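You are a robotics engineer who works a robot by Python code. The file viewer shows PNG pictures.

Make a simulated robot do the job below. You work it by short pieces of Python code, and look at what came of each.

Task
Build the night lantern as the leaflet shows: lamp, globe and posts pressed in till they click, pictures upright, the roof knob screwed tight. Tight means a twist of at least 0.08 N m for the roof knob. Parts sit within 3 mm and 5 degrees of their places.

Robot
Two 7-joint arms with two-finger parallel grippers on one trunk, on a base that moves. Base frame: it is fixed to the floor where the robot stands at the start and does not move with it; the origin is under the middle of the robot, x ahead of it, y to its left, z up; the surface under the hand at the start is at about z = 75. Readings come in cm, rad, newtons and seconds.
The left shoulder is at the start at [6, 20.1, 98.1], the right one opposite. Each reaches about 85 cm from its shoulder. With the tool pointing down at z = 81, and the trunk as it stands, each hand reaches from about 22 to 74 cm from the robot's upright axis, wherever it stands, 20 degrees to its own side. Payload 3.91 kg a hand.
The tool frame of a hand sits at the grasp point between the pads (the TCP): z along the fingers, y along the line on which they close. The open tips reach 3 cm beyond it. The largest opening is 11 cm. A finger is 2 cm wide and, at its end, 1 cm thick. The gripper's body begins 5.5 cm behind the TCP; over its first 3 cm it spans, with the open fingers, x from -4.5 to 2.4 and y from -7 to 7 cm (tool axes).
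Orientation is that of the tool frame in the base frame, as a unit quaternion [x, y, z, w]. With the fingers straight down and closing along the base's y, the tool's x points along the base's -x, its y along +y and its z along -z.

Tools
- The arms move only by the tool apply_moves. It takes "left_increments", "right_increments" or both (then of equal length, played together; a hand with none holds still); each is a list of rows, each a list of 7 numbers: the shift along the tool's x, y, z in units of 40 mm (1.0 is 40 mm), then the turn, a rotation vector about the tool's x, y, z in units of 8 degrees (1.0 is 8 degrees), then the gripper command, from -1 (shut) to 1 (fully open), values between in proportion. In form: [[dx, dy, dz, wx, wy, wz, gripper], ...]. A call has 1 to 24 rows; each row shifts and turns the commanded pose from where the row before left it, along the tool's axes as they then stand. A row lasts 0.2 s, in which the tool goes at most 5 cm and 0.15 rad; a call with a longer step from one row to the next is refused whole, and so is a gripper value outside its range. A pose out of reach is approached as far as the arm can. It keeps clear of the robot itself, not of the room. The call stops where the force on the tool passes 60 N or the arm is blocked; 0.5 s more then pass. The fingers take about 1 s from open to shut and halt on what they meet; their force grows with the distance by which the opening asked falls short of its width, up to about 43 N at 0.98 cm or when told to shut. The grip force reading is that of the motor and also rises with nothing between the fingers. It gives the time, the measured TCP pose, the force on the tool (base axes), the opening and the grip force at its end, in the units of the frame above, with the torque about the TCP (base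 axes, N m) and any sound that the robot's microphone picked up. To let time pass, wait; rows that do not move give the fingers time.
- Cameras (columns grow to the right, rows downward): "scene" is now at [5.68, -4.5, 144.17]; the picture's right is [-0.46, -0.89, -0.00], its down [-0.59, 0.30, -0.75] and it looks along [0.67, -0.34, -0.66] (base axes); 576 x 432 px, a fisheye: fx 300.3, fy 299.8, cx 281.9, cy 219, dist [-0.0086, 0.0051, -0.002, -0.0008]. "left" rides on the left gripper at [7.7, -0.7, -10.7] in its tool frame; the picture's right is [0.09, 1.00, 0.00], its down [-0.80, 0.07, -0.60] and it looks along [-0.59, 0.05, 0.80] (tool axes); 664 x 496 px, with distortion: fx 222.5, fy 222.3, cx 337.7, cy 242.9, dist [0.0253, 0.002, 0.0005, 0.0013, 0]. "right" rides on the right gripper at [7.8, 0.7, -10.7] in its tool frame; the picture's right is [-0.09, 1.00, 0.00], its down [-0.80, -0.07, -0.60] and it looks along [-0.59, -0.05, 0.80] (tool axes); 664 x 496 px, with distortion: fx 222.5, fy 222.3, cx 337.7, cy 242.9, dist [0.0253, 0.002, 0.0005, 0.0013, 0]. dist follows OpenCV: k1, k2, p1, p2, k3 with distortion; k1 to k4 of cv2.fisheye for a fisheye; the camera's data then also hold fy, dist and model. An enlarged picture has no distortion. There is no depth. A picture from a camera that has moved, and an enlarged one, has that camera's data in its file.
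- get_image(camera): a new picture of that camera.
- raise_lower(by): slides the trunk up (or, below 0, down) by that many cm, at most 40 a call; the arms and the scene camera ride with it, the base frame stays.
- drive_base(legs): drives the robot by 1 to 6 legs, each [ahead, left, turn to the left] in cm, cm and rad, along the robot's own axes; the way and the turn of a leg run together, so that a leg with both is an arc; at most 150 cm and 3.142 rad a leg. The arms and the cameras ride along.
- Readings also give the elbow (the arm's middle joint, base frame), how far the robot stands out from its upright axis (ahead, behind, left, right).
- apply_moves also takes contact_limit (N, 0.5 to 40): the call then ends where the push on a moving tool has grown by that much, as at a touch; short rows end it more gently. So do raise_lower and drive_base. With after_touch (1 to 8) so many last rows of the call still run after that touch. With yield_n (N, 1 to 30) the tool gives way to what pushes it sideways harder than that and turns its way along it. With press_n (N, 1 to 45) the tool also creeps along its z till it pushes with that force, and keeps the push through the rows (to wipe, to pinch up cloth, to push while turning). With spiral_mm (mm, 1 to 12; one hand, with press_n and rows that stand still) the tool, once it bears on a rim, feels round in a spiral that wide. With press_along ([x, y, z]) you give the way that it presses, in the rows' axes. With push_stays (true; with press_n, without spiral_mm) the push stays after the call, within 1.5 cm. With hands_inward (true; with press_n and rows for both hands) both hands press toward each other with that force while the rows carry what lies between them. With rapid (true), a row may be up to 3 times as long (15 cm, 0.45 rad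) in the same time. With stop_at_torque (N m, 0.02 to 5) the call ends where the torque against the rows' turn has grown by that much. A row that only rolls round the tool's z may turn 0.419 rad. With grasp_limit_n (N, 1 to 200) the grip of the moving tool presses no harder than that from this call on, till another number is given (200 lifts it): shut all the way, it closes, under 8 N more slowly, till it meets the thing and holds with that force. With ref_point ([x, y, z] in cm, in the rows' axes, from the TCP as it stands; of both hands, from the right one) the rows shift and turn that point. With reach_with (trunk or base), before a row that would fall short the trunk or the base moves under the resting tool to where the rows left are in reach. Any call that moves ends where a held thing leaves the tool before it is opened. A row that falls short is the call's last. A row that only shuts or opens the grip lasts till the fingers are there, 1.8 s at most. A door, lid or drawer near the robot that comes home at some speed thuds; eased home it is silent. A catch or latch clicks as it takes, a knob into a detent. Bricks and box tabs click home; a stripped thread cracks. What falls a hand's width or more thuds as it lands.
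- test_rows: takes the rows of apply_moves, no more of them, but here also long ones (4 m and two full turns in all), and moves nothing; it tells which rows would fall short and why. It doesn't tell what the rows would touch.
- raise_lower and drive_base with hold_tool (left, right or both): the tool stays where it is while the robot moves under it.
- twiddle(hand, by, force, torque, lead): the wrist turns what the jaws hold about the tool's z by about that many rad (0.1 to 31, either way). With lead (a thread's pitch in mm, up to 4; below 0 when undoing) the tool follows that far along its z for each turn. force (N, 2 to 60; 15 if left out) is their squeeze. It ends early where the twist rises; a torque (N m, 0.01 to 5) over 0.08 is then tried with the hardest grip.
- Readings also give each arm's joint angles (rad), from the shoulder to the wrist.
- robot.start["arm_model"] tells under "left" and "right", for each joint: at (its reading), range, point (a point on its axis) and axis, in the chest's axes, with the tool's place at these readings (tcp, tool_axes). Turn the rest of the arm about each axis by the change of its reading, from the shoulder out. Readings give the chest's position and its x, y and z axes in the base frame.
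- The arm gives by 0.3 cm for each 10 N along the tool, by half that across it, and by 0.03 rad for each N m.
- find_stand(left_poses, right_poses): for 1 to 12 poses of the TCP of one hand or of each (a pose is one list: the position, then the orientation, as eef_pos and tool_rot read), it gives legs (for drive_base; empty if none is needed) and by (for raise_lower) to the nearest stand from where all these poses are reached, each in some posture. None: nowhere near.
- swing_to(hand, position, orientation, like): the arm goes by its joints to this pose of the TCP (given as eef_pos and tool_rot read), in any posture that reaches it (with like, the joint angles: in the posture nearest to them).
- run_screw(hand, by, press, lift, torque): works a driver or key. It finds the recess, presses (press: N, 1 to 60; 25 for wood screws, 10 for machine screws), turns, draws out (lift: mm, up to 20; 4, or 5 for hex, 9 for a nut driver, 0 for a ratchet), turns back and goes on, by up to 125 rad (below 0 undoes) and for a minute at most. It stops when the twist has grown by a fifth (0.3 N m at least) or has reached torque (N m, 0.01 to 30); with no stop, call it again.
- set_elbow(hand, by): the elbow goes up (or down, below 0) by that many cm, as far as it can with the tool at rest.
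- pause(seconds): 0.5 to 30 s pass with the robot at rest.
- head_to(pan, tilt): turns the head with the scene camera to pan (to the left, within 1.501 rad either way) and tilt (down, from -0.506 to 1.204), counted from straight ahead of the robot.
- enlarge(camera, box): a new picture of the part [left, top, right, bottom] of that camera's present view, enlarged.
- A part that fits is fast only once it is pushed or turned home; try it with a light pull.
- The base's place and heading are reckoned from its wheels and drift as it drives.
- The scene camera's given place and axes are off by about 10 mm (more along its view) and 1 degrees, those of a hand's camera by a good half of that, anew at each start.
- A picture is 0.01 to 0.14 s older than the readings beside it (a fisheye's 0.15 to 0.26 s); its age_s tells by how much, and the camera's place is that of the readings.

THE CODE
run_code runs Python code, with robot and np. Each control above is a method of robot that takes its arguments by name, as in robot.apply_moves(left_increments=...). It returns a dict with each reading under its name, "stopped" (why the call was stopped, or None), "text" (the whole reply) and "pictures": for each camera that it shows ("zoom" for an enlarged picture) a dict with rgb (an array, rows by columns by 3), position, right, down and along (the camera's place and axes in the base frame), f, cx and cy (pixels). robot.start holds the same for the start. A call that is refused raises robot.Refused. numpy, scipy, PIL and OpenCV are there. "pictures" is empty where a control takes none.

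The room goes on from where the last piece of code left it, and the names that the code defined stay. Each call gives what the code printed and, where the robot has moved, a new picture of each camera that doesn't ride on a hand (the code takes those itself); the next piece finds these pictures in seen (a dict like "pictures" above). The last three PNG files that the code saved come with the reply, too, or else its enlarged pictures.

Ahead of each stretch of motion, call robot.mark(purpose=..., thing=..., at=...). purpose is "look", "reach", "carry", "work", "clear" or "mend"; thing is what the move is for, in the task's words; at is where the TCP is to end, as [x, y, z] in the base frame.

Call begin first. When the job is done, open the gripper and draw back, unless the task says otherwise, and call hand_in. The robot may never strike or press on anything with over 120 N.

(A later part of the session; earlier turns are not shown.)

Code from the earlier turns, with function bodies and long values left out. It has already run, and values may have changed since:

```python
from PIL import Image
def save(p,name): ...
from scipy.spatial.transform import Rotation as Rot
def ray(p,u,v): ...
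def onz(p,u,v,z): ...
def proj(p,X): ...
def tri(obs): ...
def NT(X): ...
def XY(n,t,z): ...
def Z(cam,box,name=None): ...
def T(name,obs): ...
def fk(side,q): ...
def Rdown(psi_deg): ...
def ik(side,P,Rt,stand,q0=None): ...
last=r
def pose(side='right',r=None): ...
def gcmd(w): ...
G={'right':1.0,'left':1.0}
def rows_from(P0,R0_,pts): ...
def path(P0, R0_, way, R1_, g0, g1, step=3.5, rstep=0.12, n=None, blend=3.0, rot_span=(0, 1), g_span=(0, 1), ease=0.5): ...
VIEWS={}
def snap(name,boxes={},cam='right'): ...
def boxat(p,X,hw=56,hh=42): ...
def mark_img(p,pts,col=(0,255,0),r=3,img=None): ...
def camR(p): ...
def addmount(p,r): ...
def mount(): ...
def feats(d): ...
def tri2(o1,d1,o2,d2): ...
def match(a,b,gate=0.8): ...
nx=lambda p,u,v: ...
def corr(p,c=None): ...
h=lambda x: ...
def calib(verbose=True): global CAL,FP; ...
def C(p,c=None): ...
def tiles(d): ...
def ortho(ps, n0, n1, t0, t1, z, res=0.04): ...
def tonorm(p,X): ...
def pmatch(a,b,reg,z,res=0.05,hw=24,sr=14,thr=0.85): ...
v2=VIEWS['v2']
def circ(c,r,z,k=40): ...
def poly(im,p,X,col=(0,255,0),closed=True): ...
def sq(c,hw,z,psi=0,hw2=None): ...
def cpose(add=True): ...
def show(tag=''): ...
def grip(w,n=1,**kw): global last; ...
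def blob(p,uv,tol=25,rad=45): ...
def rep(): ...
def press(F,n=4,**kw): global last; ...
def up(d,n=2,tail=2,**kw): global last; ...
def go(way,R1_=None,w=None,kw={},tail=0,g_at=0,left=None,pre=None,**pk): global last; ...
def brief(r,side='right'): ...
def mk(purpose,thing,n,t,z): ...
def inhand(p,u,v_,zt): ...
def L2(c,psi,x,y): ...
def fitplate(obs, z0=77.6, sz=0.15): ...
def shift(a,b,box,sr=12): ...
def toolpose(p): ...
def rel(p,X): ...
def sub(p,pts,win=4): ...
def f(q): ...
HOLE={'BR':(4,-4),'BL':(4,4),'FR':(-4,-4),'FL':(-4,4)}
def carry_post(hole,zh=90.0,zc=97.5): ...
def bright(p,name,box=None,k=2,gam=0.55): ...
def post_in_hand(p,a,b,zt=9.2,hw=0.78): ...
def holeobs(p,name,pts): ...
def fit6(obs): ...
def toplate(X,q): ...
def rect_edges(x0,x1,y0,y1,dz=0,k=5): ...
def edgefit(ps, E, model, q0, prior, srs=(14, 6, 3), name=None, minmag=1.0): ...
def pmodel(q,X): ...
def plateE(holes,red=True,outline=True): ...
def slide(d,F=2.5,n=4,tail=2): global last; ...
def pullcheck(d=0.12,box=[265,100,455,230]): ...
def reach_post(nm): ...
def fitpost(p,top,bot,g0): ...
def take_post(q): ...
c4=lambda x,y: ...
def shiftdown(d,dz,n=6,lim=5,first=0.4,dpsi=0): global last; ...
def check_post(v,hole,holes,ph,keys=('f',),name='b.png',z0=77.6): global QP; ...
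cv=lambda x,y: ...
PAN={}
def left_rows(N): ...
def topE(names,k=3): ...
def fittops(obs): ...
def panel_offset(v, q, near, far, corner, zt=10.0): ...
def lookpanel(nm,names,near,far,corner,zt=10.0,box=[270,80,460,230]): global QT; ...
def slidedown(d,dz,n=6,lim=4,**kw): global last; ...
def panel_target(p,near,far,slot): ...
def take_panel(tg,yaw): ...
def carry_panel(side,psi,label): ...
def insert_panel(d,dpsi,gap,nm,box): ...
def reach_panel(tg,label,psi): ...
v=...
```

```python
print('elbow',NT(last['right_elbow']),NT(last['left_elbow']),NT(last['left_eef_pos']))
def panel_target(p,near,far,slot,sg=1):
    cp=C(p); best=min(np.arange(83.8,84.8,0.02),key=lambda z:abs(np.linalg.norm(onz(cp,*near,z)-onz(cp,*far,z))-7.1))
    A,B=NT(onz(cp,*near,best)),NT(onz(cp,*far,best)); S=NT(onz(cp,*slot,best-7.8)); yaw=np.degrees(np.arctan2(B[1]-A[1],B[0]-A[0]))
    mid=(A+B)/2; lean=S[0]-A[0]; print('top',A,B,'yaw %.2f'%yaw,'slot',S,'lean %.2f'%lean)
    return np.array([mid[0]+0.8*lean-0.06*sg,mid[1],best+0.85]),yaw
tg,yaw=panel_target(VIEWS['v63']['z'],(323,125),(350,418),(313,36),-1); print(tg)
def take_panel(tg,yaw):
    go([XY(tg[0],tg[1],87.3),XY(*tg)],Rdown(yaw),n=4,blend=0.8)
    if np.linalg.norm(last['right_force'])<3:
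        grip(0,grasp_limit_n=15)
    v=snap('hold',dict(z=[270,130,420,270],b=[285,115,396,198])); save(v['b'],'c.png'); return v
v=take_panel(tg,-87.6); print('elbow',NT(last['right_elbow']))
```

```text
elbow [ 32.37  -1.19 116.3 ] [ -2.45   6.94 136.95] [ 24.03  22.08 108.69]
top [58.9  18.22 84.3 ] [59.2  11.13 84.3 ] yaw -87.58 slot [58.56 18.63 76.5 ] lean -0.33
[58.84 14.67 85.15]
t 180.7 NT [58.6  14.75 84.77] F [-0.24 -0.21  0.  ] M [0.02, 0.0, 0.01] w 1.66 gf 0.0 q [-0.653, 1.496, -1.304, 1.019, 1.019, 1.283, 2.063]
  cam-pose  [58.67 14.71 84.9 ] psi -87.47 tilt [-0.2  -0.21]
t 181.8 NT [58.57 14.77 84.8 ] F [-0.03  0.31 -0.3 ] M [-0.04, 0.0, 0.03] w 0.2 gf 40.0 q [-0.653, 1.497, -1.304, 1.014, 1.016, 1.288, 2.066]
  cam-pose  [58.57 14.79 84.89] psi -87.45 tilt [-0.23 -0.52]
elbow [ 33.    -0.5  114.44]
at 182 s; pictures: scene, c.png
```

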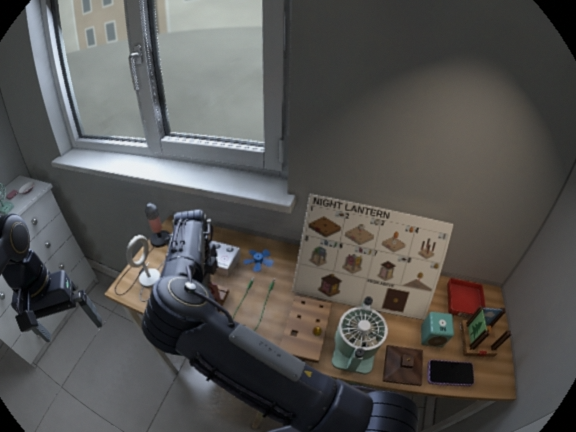

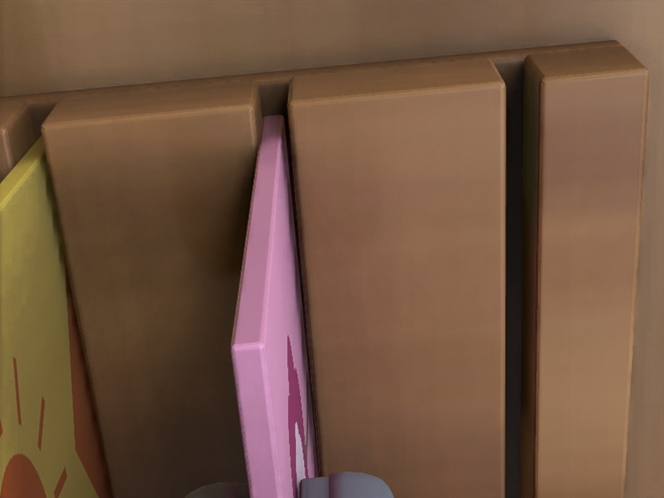

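```python
vb=VIEWS['hold']['b']; a,b=inhand(vb,247,346,0.57),inhand(vb,273,116,9.57); print(a,b,'in-plane tilt',np.degrees((b[0]-a[0])/9))
CEN=np.array([66.62,-67.92]); PSI=5.85
if carry_panel((-4,0),PSI-90,'pink picture panel'):
    v=snap('v64',dict(z=[270,85,460,235],b=[285,105,396,188])); bright(v['z'],'a.png'); bright(v['b'],'b.png'); print('elbow',NT(last['right_elbow']))
```

```text
[ 3.38 -0.09  0.57] [ 3.43 -0.07  9.57] in-plane tilt 0.3183442846360059
22 4.835170294525754
every row is in reach
t 187.5 NT [ 62.37 -68.55  97.32] F [ 0.41  0.07 -0.4 ] M [0.04, 0.0, 0.01] w 0.25 gf 14.3 q [0.895, 0.559, -1.154, 1.292, 0.651, 1.281, 0.271]
  cam-pose  [ 62.37 -68.51  97.38] psi -84.27 tilt [0.06 0.37]
elbow [ 51.47 -40.7  127.36]
at 188 s; pictures: scene, a.png, b.png
```

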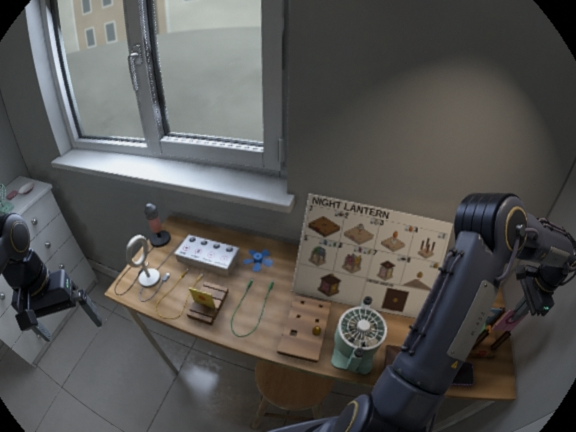

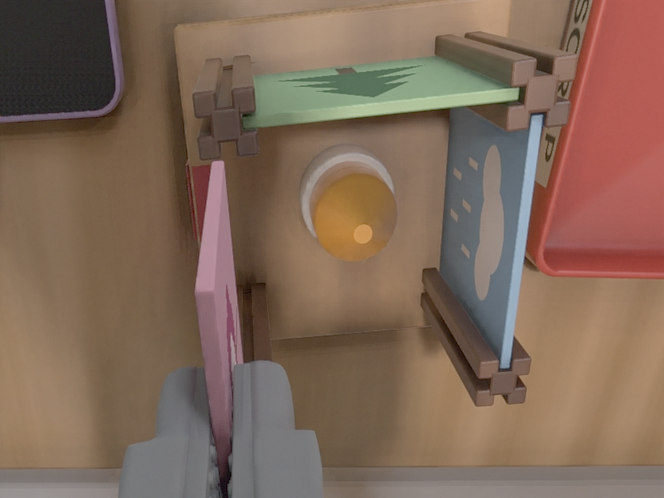

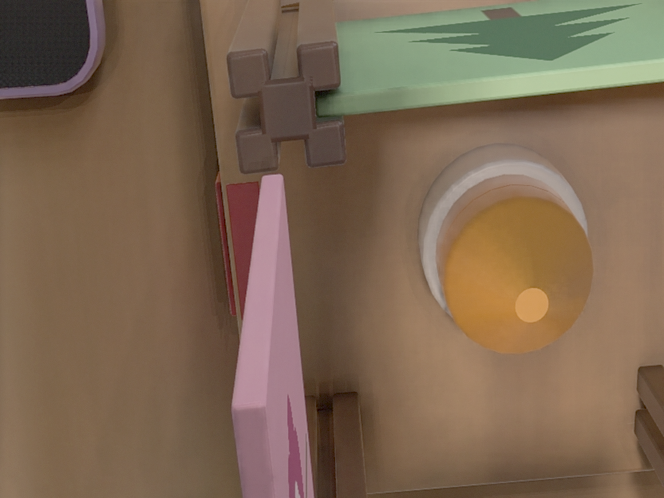

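```python
v=VIEWS['v64']
q=fittops([(v['z'],'FL',227,123),(v['z'],'BL',539,93),(v['z'],'BR',503,382),(v['b'],'FL',288,110)])
QT=edgefit([v['z'],v['b']],topE(['FL','BL','BR']),pmodel,q,lambda q:[(q[3]-86.8)/0.15],srs=(3,2),name='c.png')
d,dpsi=panel_offset(v,QT,'FL','FR',(273,176),zt=9.5)
def aim_panel(d,psi,zt,dz,inplane=0.0,n=3,lim=2.5,first=0.2):
    global last
    P,Rm=cpose(); g=G['right']; R2=Rdown(psi)@Rot.from_euler('y',-np.radians(inplane)).as_matrix()
    B=P+Rm@np.array([0,0,zt])+XY(d[0],d[1],0); P2=B-R2@np.array([0,0,zt])
    pts=[(P2+XY(0,0,-first),R2,g)]+[(P2+XY(0,0,-first-(dz-first)*(i+1)/n),R2,g) for i in range(n)]
    last=robot.apply_moves(right_increments=rows_from(P,Rm,pts),contact_limit=lim); brief(last); return show()
P,Rm=aim_panel(d,-84.27+dpsi,9.5,2.0,inplane=0.3)
v=snap('v65',dict(z=[270,85,470,235],b=[285,105,396,188])); bright(v['b'],'b.png')
```

```text
tops [ 66.55 -67.95   5.98  86.67] res [-0.71  1.31  1.5   0.28 -0.9  -1.15 -0.09 -0.64 -0.23]
edgefit [ 66.53 -67.93   5.94  86.77] n 161 inl 120
near [ 61.97 -65.04  87.9 ] [ 62.19 -64.82] far [ 62.68 -72.11  87.85] [ 62.92 -71.88] offset [0.23 0.23] dpsi 0.21 gap 1.13
t 189.0 NT [ 62.67 -68.06  96.16] F [ 0.43 -0.25  0.5 ] M [0.0, 0.01, -0.01] w 0.25 gf 14.6 q [0.883, 0.574, -1.145, 1.318, 0.658, 1.239, 0.274]
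    ["stopped in row 4 (right hand): the force on the tool changed by as much as was asked; the commanded pose now lies on the row's line, as far along as the tool got"]
  cam-pose  [ 62.68 -68.06  96.16] psi -84.18 tilt [ 0.14 -0.11]
at 189 s; pictures: scene, c.png, b.png
```

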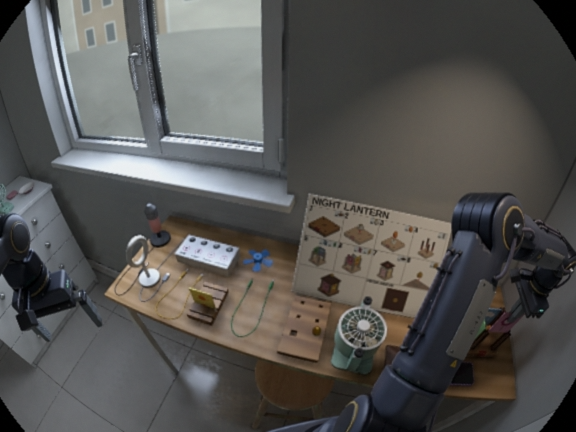

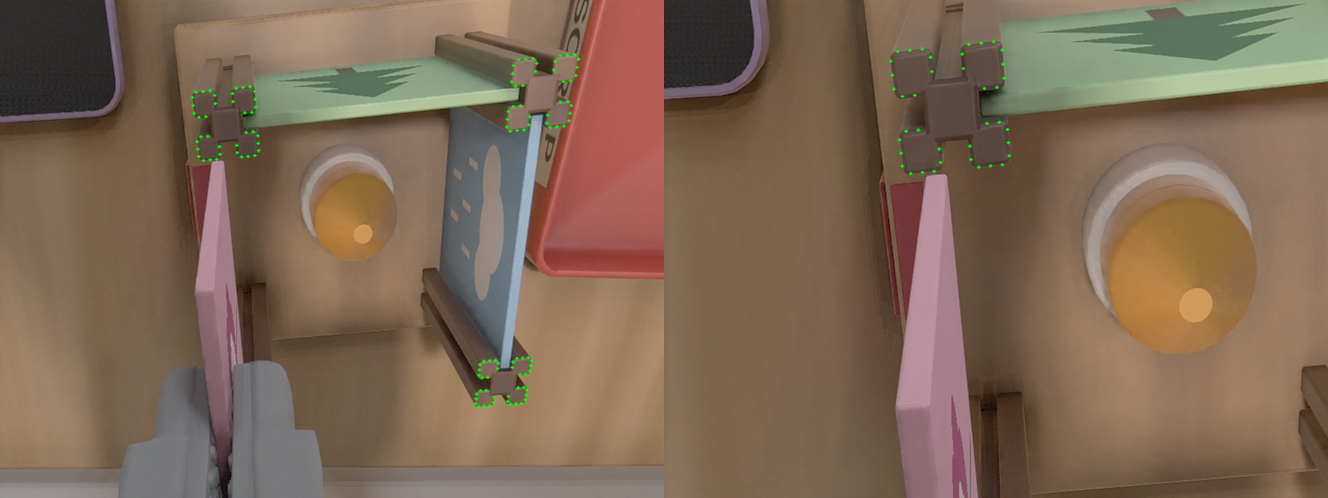

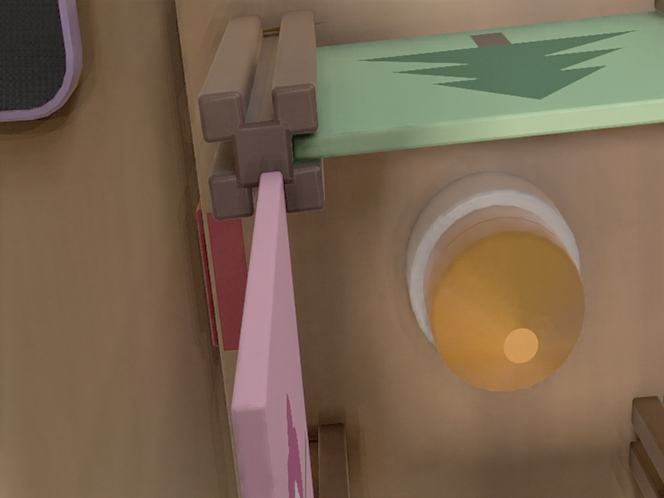

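```python
v=VIEWS['v65']
q=fittops([(v['b'],'FL',264,153)]+[(v['z'],nm,*proj(C(v['z']),XY(*L2(QT[:2],QT[2],*HOLE[nm]),QT[3]))[0]) for nm in ('BL','BR')])
QT=edgefit([v['z'],v['b']],topE(['FL','BL','BR']),pmodel,q,lambda q:[(q[3]-86.8)/0.15],srs=(6,3,2),name='c.png')
d,dpsi=panel_offset(v,QT,'FL','FR',(271,173),zt=9.45)
if np.linalg.norm(d)<0.35:
    P,Rm=shiftdown(d,1.1,n=3,lim=2.5,first=-0.03,dpsi=dpsi)
    v=snap('v66',dict(z=[270,85,470,235],b=[285,105,396,188])); bright(v['b'],'b.png')
```

```text
tops [ 66.55 -67.94   5.86  86.73] res [-0.21  0.07  0.28  0.24 -0.1  -0.41  0.18]
edgefit [ 66.54 -67.9    5.99  86.88] n 160 inl 117
near [ 62.26 -64.63  86.71] [ 62.19 -64.79] far [ 62.98 -71.69  86.72] [ 62.93 -71.85] offset [-0.06 -0.16] dpsi 0.17 gap -0.18
t 190.1 NT [ 62.71 -68.13  96.07] F [ 0.62 -0.17  0.5 ] M [0.01, 0.03, 0.0] w 0.25 gf 14.7 q [0.888, 0.574, -1.141, 1.314, 0.656, 1.241, 0.265]
    ["stopped in row 3 (right hand): the force on the tool changed by as much as was asked; the commanded pose now lies on the row's line, as far along as the tool got"]
  cam-pose  [ 62.72 -68.15  96.06] psi -83.70 tilt [-0.05  0.01]
at 190 s; pictures: scene, c.png, b.png
```

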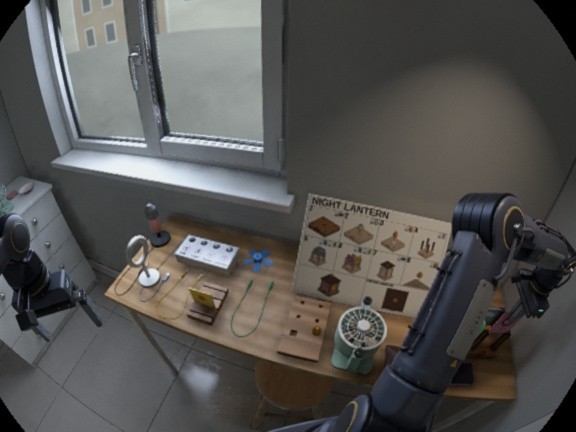

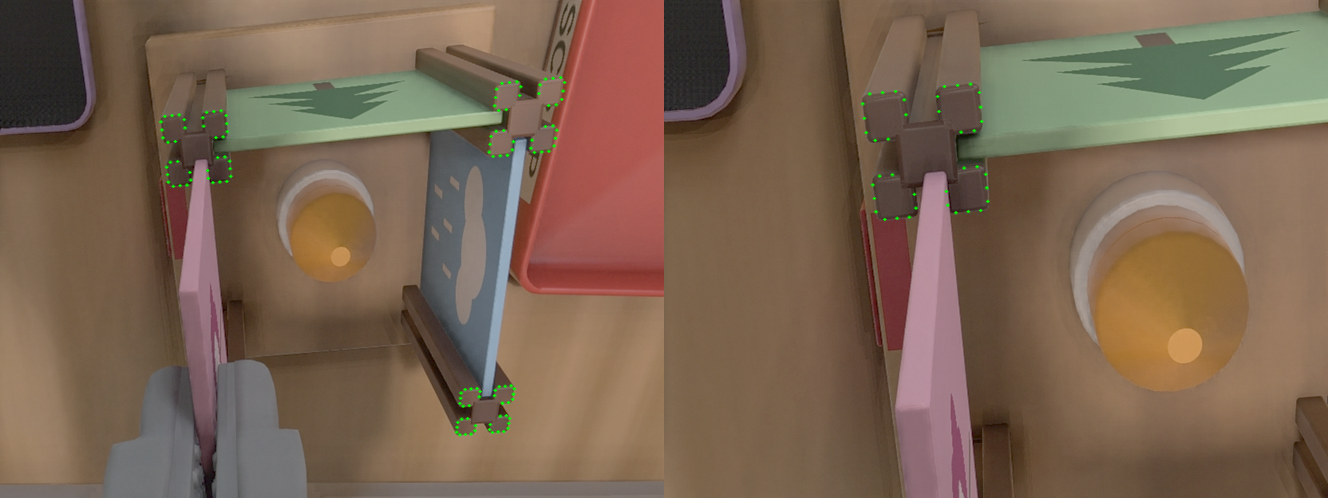

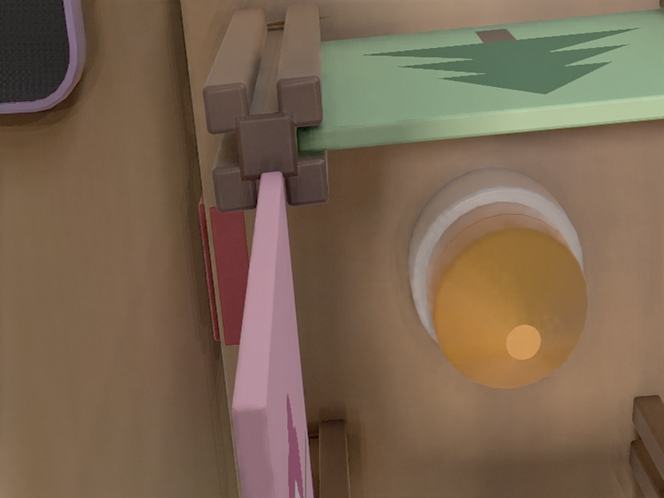

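```python
P,Rm=shiftdown((0.01,-0.11),1.1,n=3,lim=2.5,first=-0.03,dpsi=-0.1)
v=snap('v67',dict(z=[270,85,470,235],b=[285,105,396,188])); bright(v['b'],'b.png')
if NT(P)[2]<95.6:
    F=NT(last['right_force']); P,Rm=slidedown(np.clip(F[:2]*0.03,-.08,.08),NT(P)[2]-86.5,n=9,lim=4,yield_n=2)
    v=snap('v68',dict(z=[270,90,520,270])); bright(v['z'],'a.png')
```

```text
t 191.3 NT [ 62.63 -68.34  94.95] F [-1.09 -0.26 -0.9 ] M [0.01, 0.06, -0.02] w 0.25 gf 14.4 q [0.904, 0.593, -1.126, 1.319, 0.67, 1.22, 0.258]
  cam-pose  [ 62.76 -68.5   94.9 ] psi -83.73 tilt [-0.1  -0.16]
t 195.3 NT [ 62.64 -68.24  86.88] F [-1.86  2.03  1.4 ] M [-0.06, -0.01, -0.04] w 0.25 gf 14.8 q [0.983, 0.714, -1.016, 1.374, 0.766, 1.061, 0.199]
    ["stopped in row 9 (right hand): the force on the tool changed by as much as was asked; the commanded pose now lies on the row's line, as far along as the tool got"]
  cam-pose  [ 62.61 -68.29  86.89] psi -83.75 tilt [-0.07 -0.18]
at 195 s; pictures: scene, b.png, a.png
```

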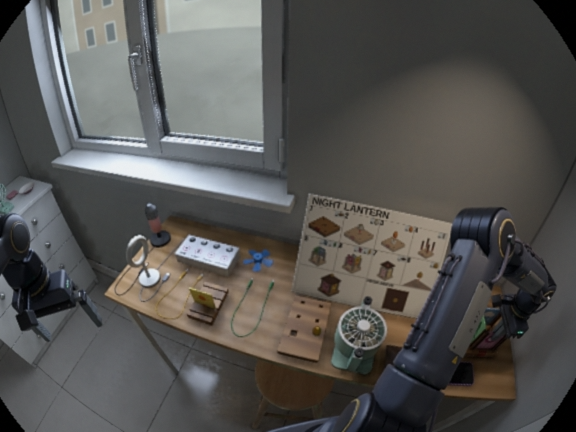

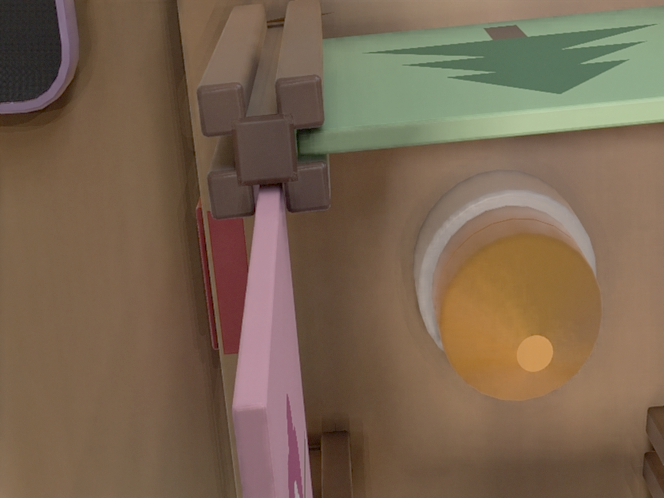

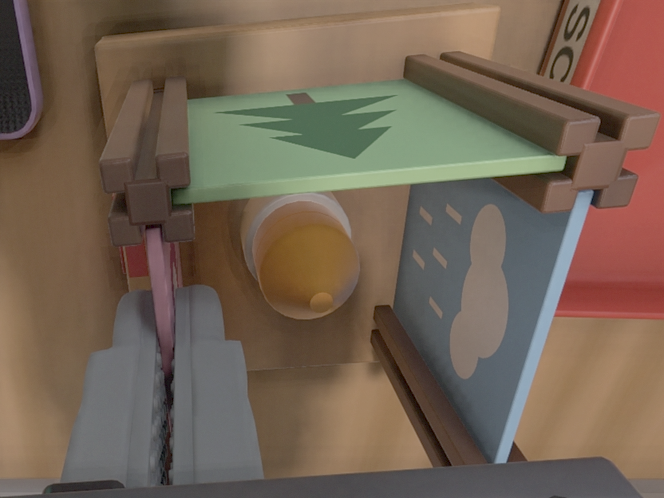

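```python
mk('clear','pink picture panel',62.6,-68.3,86.9); grip(1.6)
if reach_panel(PAN['yellow'][:2]+[0.15,0],'yellow picture panel',-87.6):
    v=snap('v69',dict(z=[250,110,420,260])); save(v['z'],'a.png'); save(Z('scene',[445,295,520,370]),'c.png'); print('elbow',NT(last['right_elbow']))
```

```text
t 196.2 NT [ 62.67 -68.2   87.  ] F [-0.05 -0.13 -0.3 ] M [-0.03, -0.01, 0.01] w 1.57 gf 0.1 q [0.983, 0.716, -1.018, 1.372, 0.764, 1.063, 0.201]
  cam-pose  [ 62.66 -68.39  86.89] psi -83.82 tilt [-0.08 -0.24]
23 every row is in reach
t 202.1 NT [55.32 14.35 88.72] F [ 0.08 -0.18  0.1 ] M [-0.01, 0.02, 0.01] w 1.57 gf 0.0 q [-0.756, 1.36, -1.197, 1.141, 0.857, 1.237, 2.122]
  cam-pose  [55.47 14.43 88.76] psi -87.83 tilt [ 0.3  -0.03]
elbow [ 30.31  -2.19 119.42]
at 202 s; pictures: scene, a.png, c.png
```

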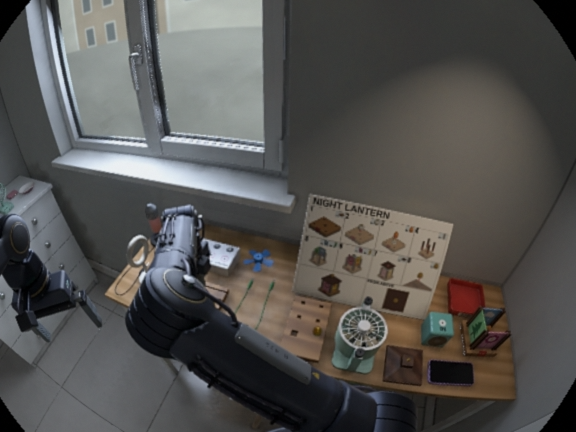

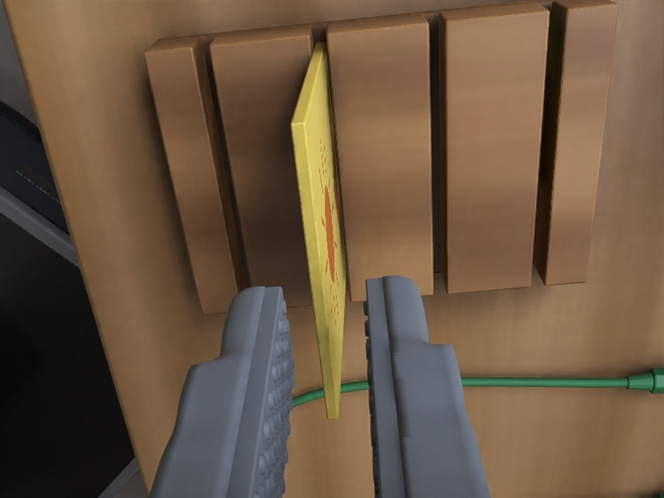

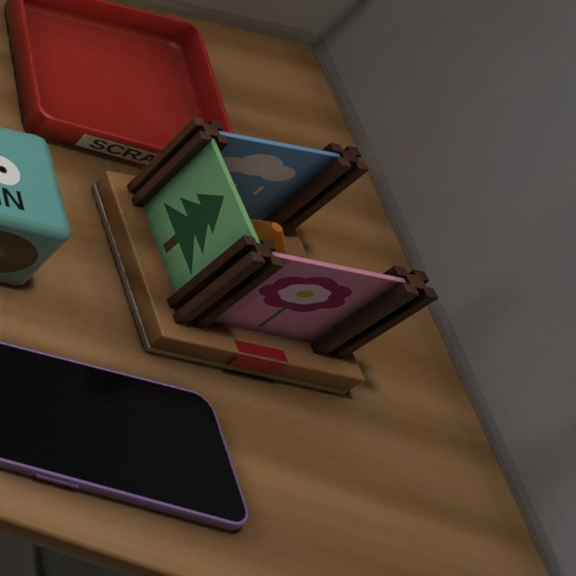

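```python
tg,yaw=panel_target(VIEWS['v69']['z'],(297,124),(333,418),(319,33),-1); print(tg)
v=take_panel(tg+[0,0,0.15],-87.6); ZG=(NT(cpose()[0])[2]+last['right_eef_pos'][2])/2; print(ZG)
```

```text
top [55.04 18.09 84.34] [55.38 11.   84.34] yaw -87.25 slot [55.36 18.5  76.54] lean 0.33
[55.53 14.55 85.19]
t 203.4 NT [55.33 14.75 85.45] F [-0.49  0.12 -0.1 ] M [0.0, 0.03, 0.01] w 1.57 gf 0.0 q [-0.724, 1.408, -1.157, 1.131, 0.876, 1.187, 2.115]
  cam-pose  [55.31 14.68 85.45] psi -87.38 tilt [-0.14 -0.12]
t 205.0 NT [55.33 14.67 85.54] F [0.17 0.62 2.  ] M [0.02, -0.12, -0.04] w 0.21 gf 14.5 q [-0.728, 1.405, -1.157, 1.138, 0.878, 1.18, 2.112]
  cam-pose  [55.34 14.63 85.58] psi -87.44 tilt [0.06 0.26]
85.56165051397801
at 205 s; pictures: scene, c.png
```

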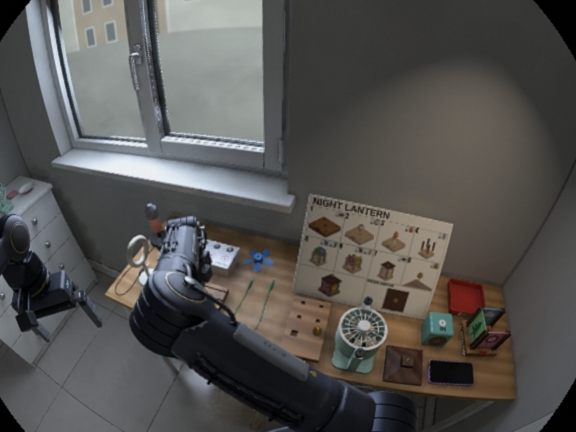

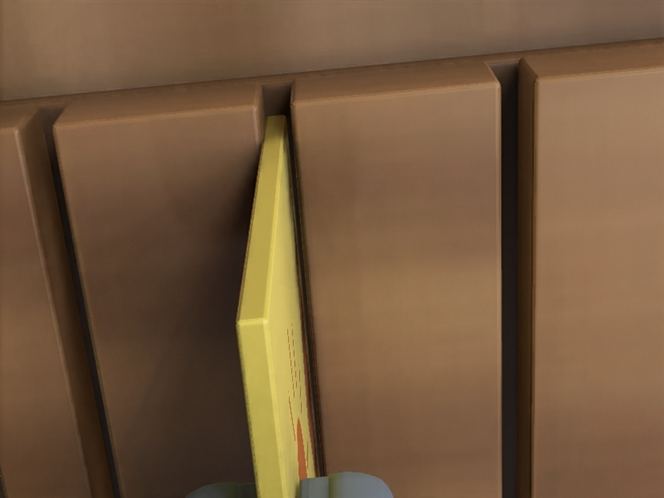

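```python
vb=VIEWS['hold']['b']; a,b=inhand(vb,252,321,1.22),inhand(vb,276,116,10.2); print(a,b,'in-plane tilt',np.degrees((b[0]-a[0])/9))
CEN=np.array([66.62,-67.92]); PSI=6.0
P,Rm=cpose(); p=NT(P); tg=L2(CEN,PSI,0,-4)
way=[XY(p[0],p[1],100),XY(*tg,100),XY(*tg,98.3)]; pk=dict(step=4.85,ease=0.2,blend=6,rot_span=(0.2,0.9))
rows=rows_from(P,Rm,path(P,Rm,way,Rdown(PSI),-1,-1,**pk)); print(len(rows),max(np.linalg.norm(r_[:3]) for r_ in rows)*4)
t_=robot.test_rows(right_increments=rows[:24]); print(t_['text'])
if 'every row' in t_['text']:
    mk('carry','yellow picture panel',*tg,87.5); go(way,Rdown(PSI),**pk)
    v=snap('v70',dict(z=[270,85,460,235],b=[285,105,396,188])); bright(v['z'],'a.png'); bright(v['b'],'b.png')
```

```text
[ 3.37 -0.07  1.22] [ 3.29 -0.05 10.2 ] in-plane tilt -0.4692928780971586
23 4.822500585134543
every row is in reach
t 210.7 NT [ 67.12 -71.52  98.32] F [ 0.55  0.24 -0.9 ] M [0.01, 0.01, -0.06] w 0.23 gf 14.8 q [1.127, 0.623, -0.888, 0.976, 0.565, 1.381, -1.154]
  cam-pose  [ 67.1  -71.52  98.32] psi 6.14 tilt [-0.11 -0.35]
at 211 s; pictures: scene, a.png, b.png
```

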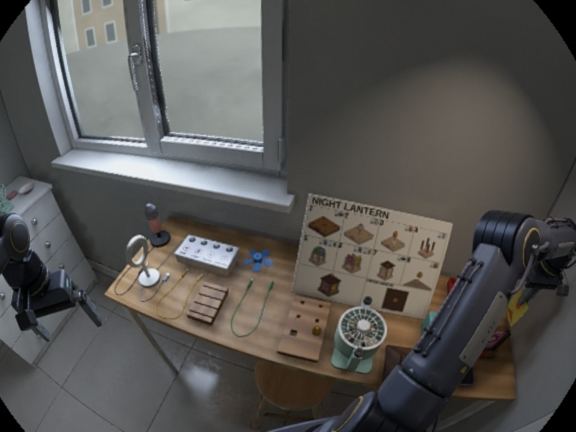

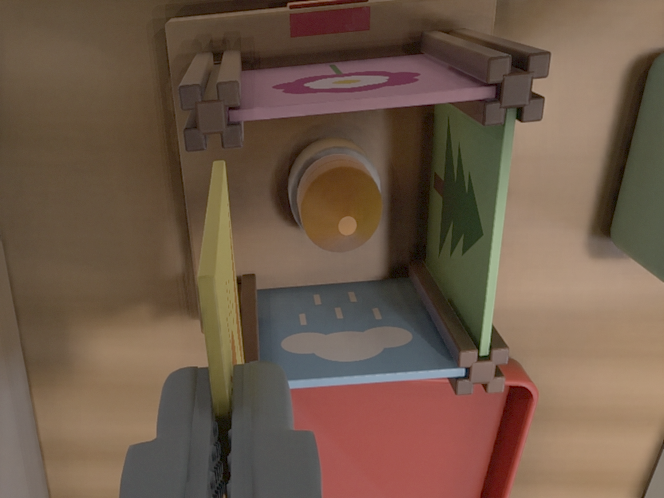

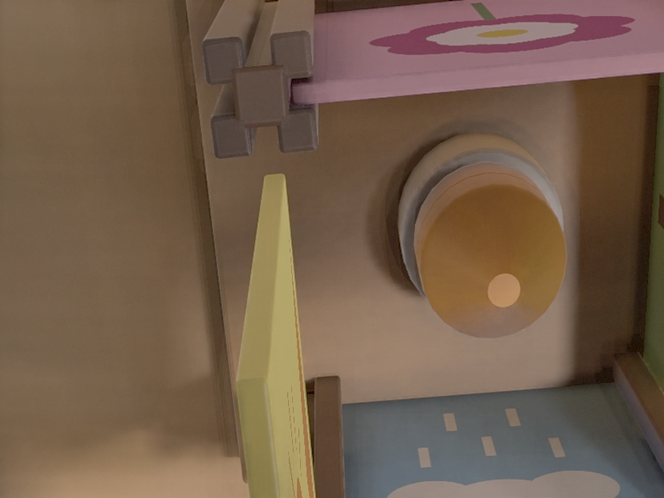

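```python
v=VIEWS['v70']
q=fittops([(v['z'],'FR',210,117),(v['z'],'FL',516,89),(v['z'],'BL',483,372),(v['b'],'FR',262,95)])
QT=edgefit([v['z'],v['b']],topE(['FR','FL','BL']),pmodel,q,lambda q:[(q[3]-86.8)/0.15],srs=(3,2))
d,dpsi=panel_offset(v,QT,'FR','BR',(274.5,175),zt=10.05)
P,Rm=aim_panel(d,6.14+dpsi,10.05,1.0,inplane=-0.4,n=1,first=0.5,lim=2.5)
v=snap('v71',dict(z=[270,85,470,235],b=[285,105,396,188])); bright(v['b'],'b.png')
QT=edgefit([v['z'],v['b']],topE(['FR','FL','BL']),pmodel,QT,lambda q:[(q[3]-86.8)/0.15],srs=(12,6,3,2),name='c.png')
d,dpsi=panel_offset(v,QT,'FR','BR',(274.5,175),zt=10.05)
```

```text
tops [ 66.54 -67.86   6.07  86.89] res [ 1.07 -0.08  0.63  0.   -0.84 -0.85 -1.03  0.65  1.25]
edgefit [ 66.54 -67.86   5.99  86.9 ] n 161 inl 113
near [ 63.78 -72.    88.28] [ 63.43 -72.21] far [ 70.84 -71.24  88.26] [ 70.49 -71.47] offset [-0.35 -0.22] dpsi -0.15 gap 1.38
t 211.7 NT [ 66.62 -71.92  97.31] F [-0.24  0.55 -0.9 ] M [0.0, 0.0, 0.0] w 0.23 gf 14.9 q [1.145, 0.634, -0.881, 0.981, 0.574, 1.374, -1.159]
  cam-pose  [ 66.68 -71.86  97.26] psi 5.61 tilt [-0.3   0.27]
edgefit [ 66.54 -67.85   5.96  86.7 ] n 161 inl 115
near [ 63.32 -72.21  87.22] [ 63.42 -72.19] far [ 70.39 -71.51  87.19] [ 70.49 -71.46] offset [0.1  0.04] dpsi 0.35 gap 0.53
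at 212 s; pictures: scene, b.png, c.png
```

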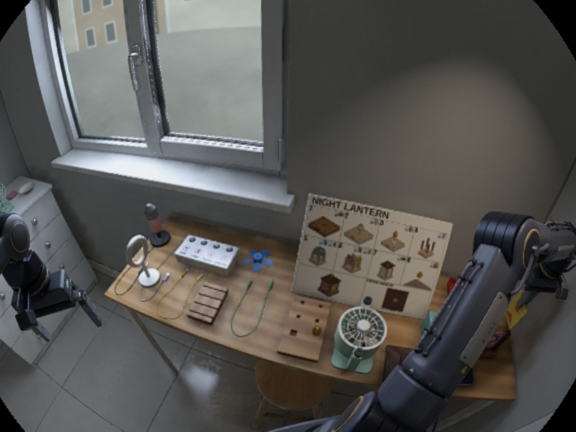

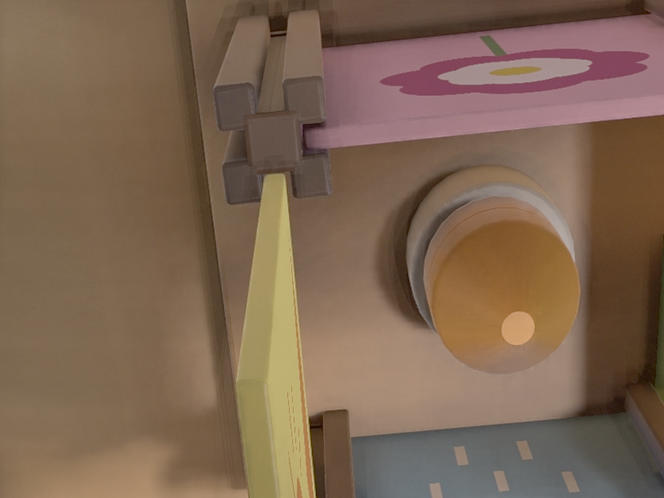

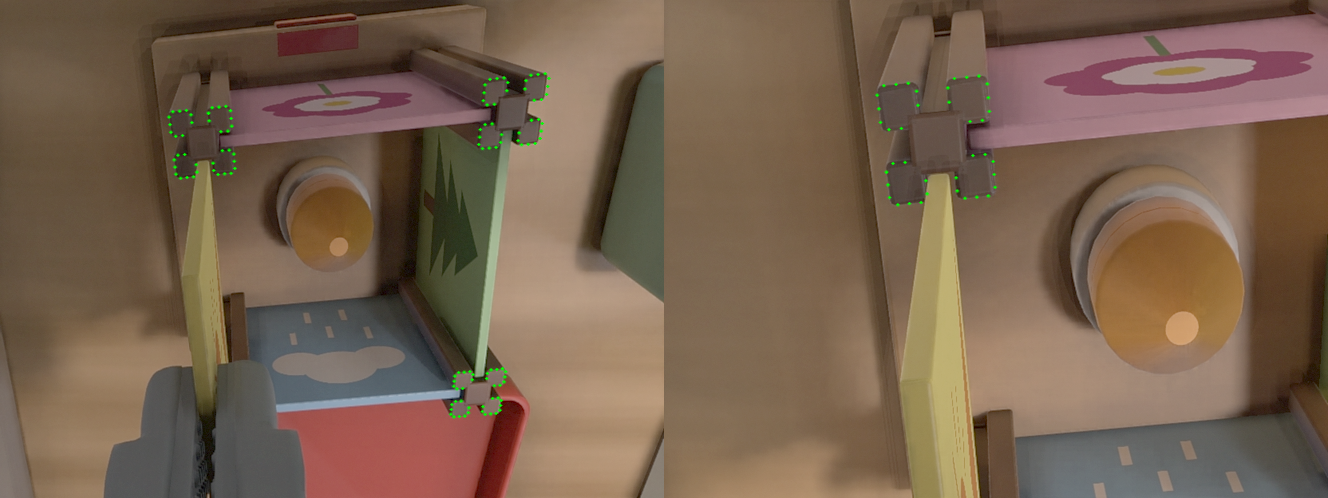

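```python
P,Rm=shiftdown((0.12,0.04),1.6,n=3,lim=2.5,first=0.1,dpsi=0.3)
v=snap('v72',dict(z=[270,85,470,235],b=[285,105,396,188])); bright(v['b'],'b.png')
if NT(P)[2]<96.2:
    F=NT(last['right_force']); P,Rm=slidedown(np.clip(F[:2]*0.03,-.08,.08),NT(P)[2]-87.1,n=9,lim=4,yield_n=2)
    v=snap('v73',dict(z=[270,90,520,270])); bright(v['z'],'a.png')
```

```text
t 212.8 NT [ 66.95 -72.05  95.68] F [-0.83  0.4   0.1 ] M [0.09, -0.01, 0.01] w 0.23 gf 14.8 q [1.138, 0.672, -0.908, 0.988, 0.614, 1.354, -1.182]
  cam-pose  [ 67.09 -71.78  95.66] psi 6.07 tilt [-0.52  0.42]
t 216.7 NT [ 66.92 -72.04  87.75] F [-0.25 -0.43 -0.3 ] M [0.0, 0.01, -0.04] w 0.23 gf 14.9 q [1.166, 0.773, -0.841, 1.059, 0.656, 1.187, -1.215]
    ["stopped in row 9 (right hand): the force on the tool changed by as much as was asked; the commanded pose now lies on the row's line, as far along as the tool got"]
  cam-pose  [ 66.87 -71.96  87.85] psi 6.11 tilt [-0.36  0.2 ]
at 217 s; pictures: scene, b.png, a.png
```

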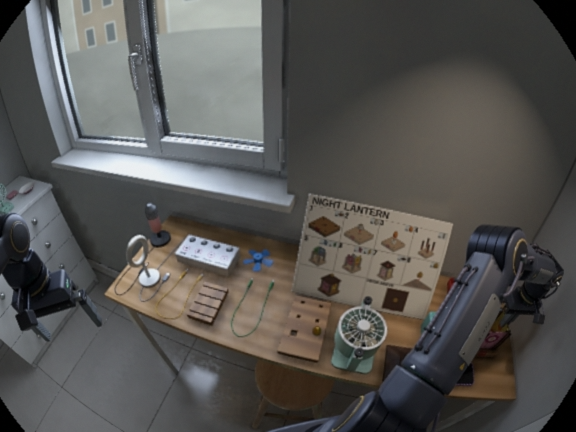

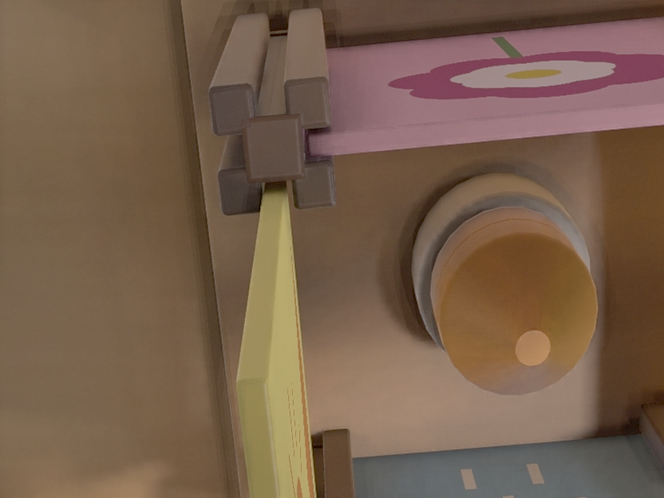

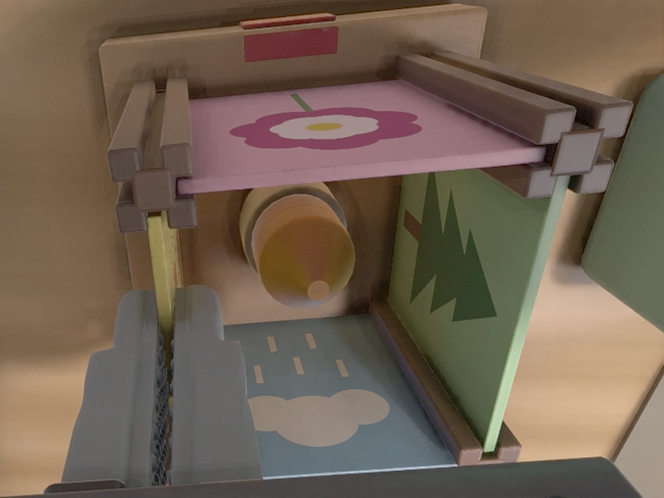

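```python
mk('clear','yellow picture panel',66.9,-72.0,87.7); grip(1.6)
v=snap('v74',dict(z=[270,90,520,270])); bright(v['z'],'c.png')
A=ortho(tiles(VIEWS['v1']),44,66,-54,-34,76.0,0.035)[0]; B=ortho(tiles(v2),44,66,-54,-34,76.0,0.035)[0]
Image.fromarray(((np.hstack([A,B])/255.)**0.6*255).astype(np.uint8)).save('a.png')
sr=Z('scene',[372,335,436,395]); bright(sr,'b.png')
```

```text
t 217.5 NT [ 66.94 -72.07  87.76] F [0.34 1.24 0.  ] M [-0.03, 0.0, -0.01] w 1.61 gf 0.0 q [1.168, 0.775, -0.841, 1.056, 0.656, 1.19, -1.213]
  cam-pose  [ 66.9  -72.    87.86] psi 6.13 tilt [-0.44  0.18]
at 218 s; pictures: scene, c.png, a.png, b.png
```

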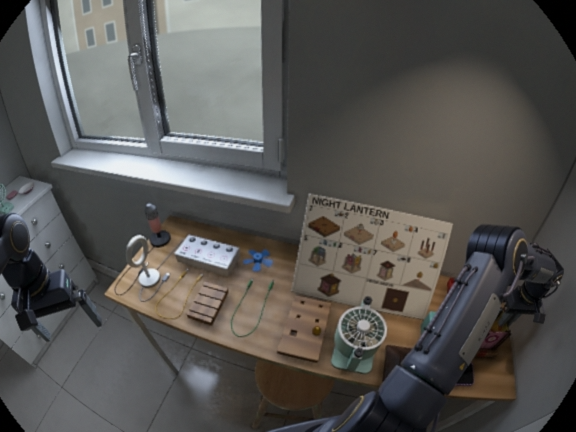

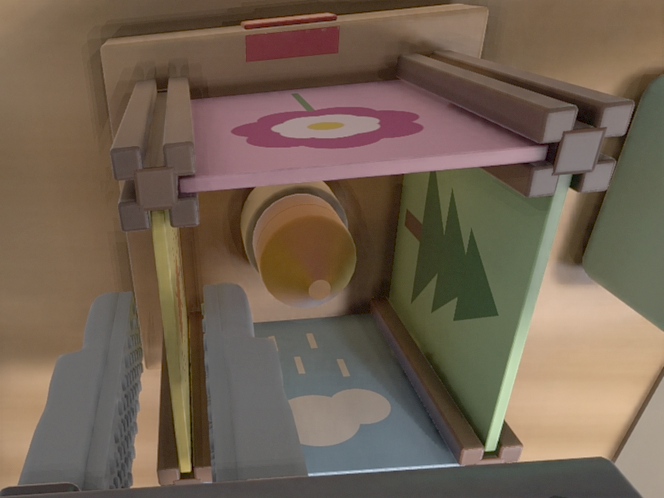

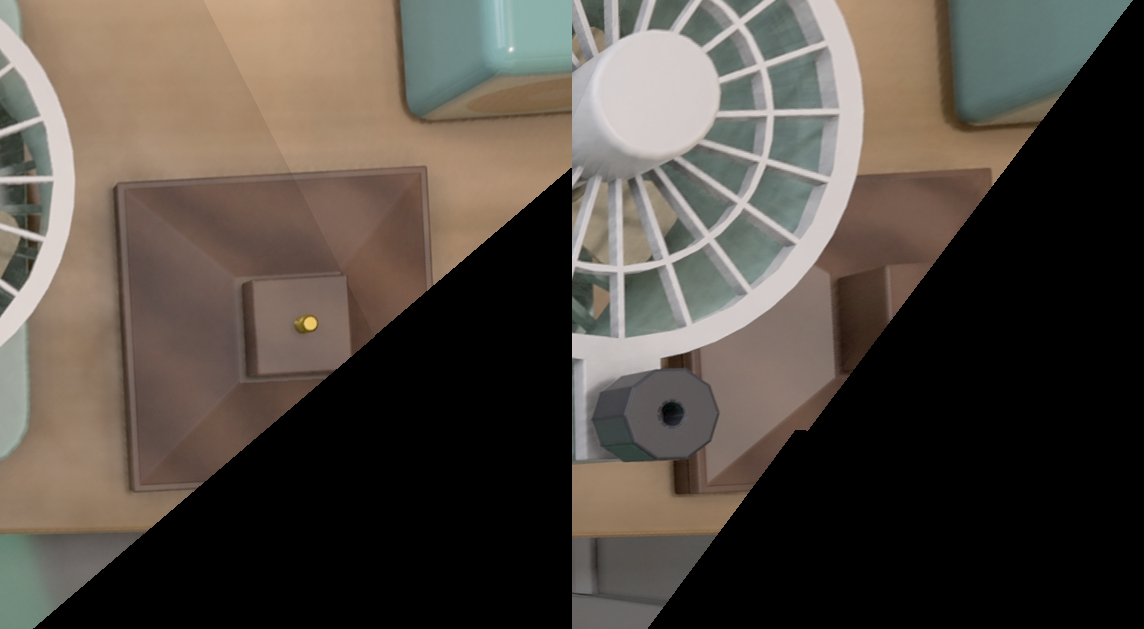

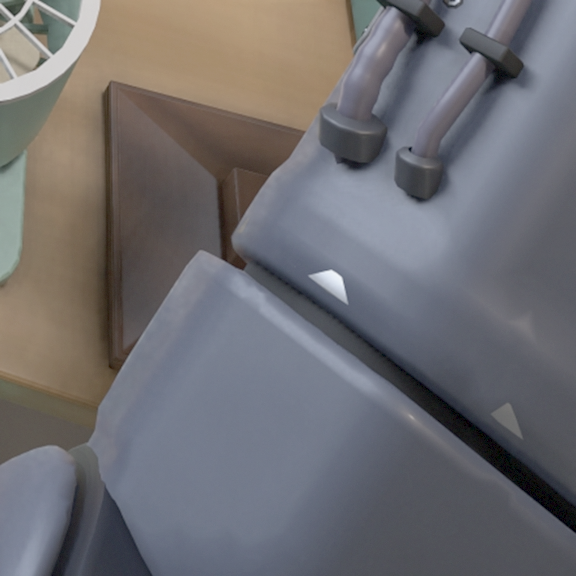

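```python
P,Rm=cpose(); p=NT(P); ROOF=(54.5,-43.8)
way=[XY(p[0],p[1],93.2),XY(*ROOF,93.2),XY(*ROOF,87)]; pk=dict(step=4.2,ease=0.4,blend=3,rot_span=(0.15,0.9))
rows=rows_from(P,Rm,path(P,Rm,way,Rdown(3.1),0,0,**pk)); t_=robot.test_rows(right_increments=rows[:24]); print(len(rows),t_['text'])
if 'every row' in t_['text']:
    mk('reach','roof',*ROOF,81); go(way,Rdown(3.1),w=5.0,g_at=4,**pk)
    v=snap('v75',dict(z=[245,110,425,260],b=[285,150,396,233])); bright(v['z'],'a.png'); bright(v['b'],'b.png'); save(Z('scene',[445,295,520,370]),'c.png')
```

```text
12 every row is in reach
t 220.4 NT [ 54.69 -43.47  87.04] F [ 0.43 -1.23  0.3 ] M [0.02, -0.02, -0.03] w 5.04 gf 0.0 q [0.188, 0.26, -1.056, 2.194, 0.209, 0.494, -0.625]
  cam-pose  [ 54.8  -43.5   86.86] psi 3.17 tilt [0.01 0.04]
at 220 s; pictures: scene, a.png, b.png, c.png
```

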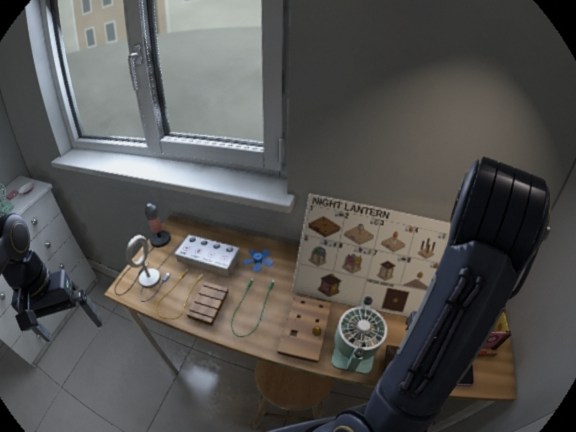

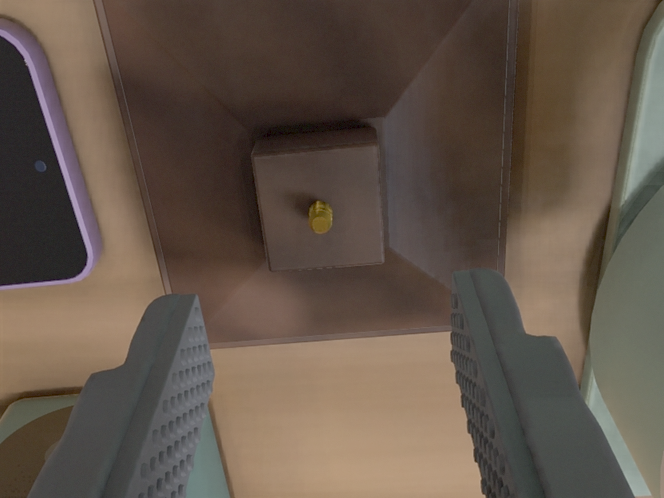

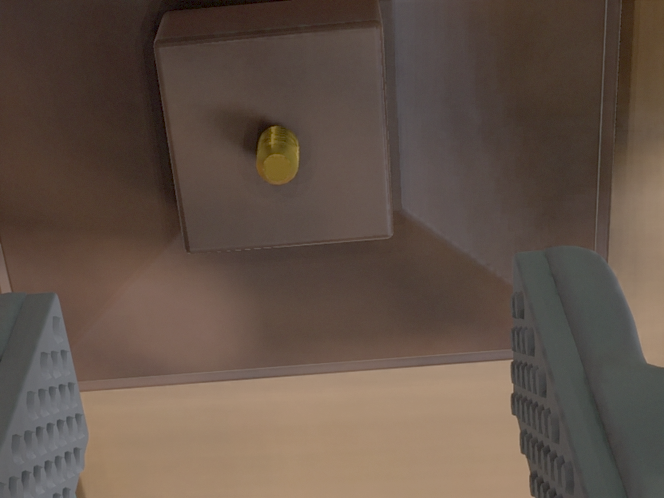

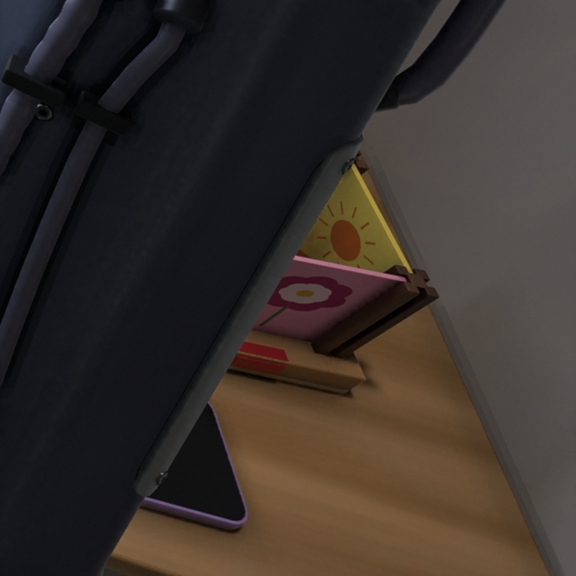

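```python
v=VIEWS['v75']; v['w']=Z('right',[240,70,430,230]); bright(v['w'],'a.png')
F1=C(VIEWS['v1']['full']); pb=C(v['b'])
ob=lambda x,y:(F1,*proj(F1,XY(66-0.035*y,-34-0.035*x,76))[0])
for nm,a,b in [('BL',(255,280),(392,238)),('BR',(346,276),(188,252)),('FL',(259,376),(381,24)),('stud',(310,323),(279,169)),('block foot FL',(246,378),(378,-2))]:
    T(nm,[ob(*a),(pb,*b)])
```

```text
BL [ 34.43 -60.97  78.65] NT [ 55.88 -42.19  78.65] [0.14 0.14]
BR [ 33.37 -63.92  78.38] NT [ 56.08 -45.32  78.38] [0.08 0.08]
FL [ 31.46 -59.84  78.69] NT [ 52.7  -42.35  78.69] [0.11 0.11]
stud [ 32.45 -61.89  79.4 ] NT [ 54.43 -43.83  79.4 ] [0.11 0.11]
block foot FL [ 31.48 -59.79  77.21] NT [ 52.7  -42.29  77.21] [0.06 0.06]
at 220 s; pictures: a.png
```

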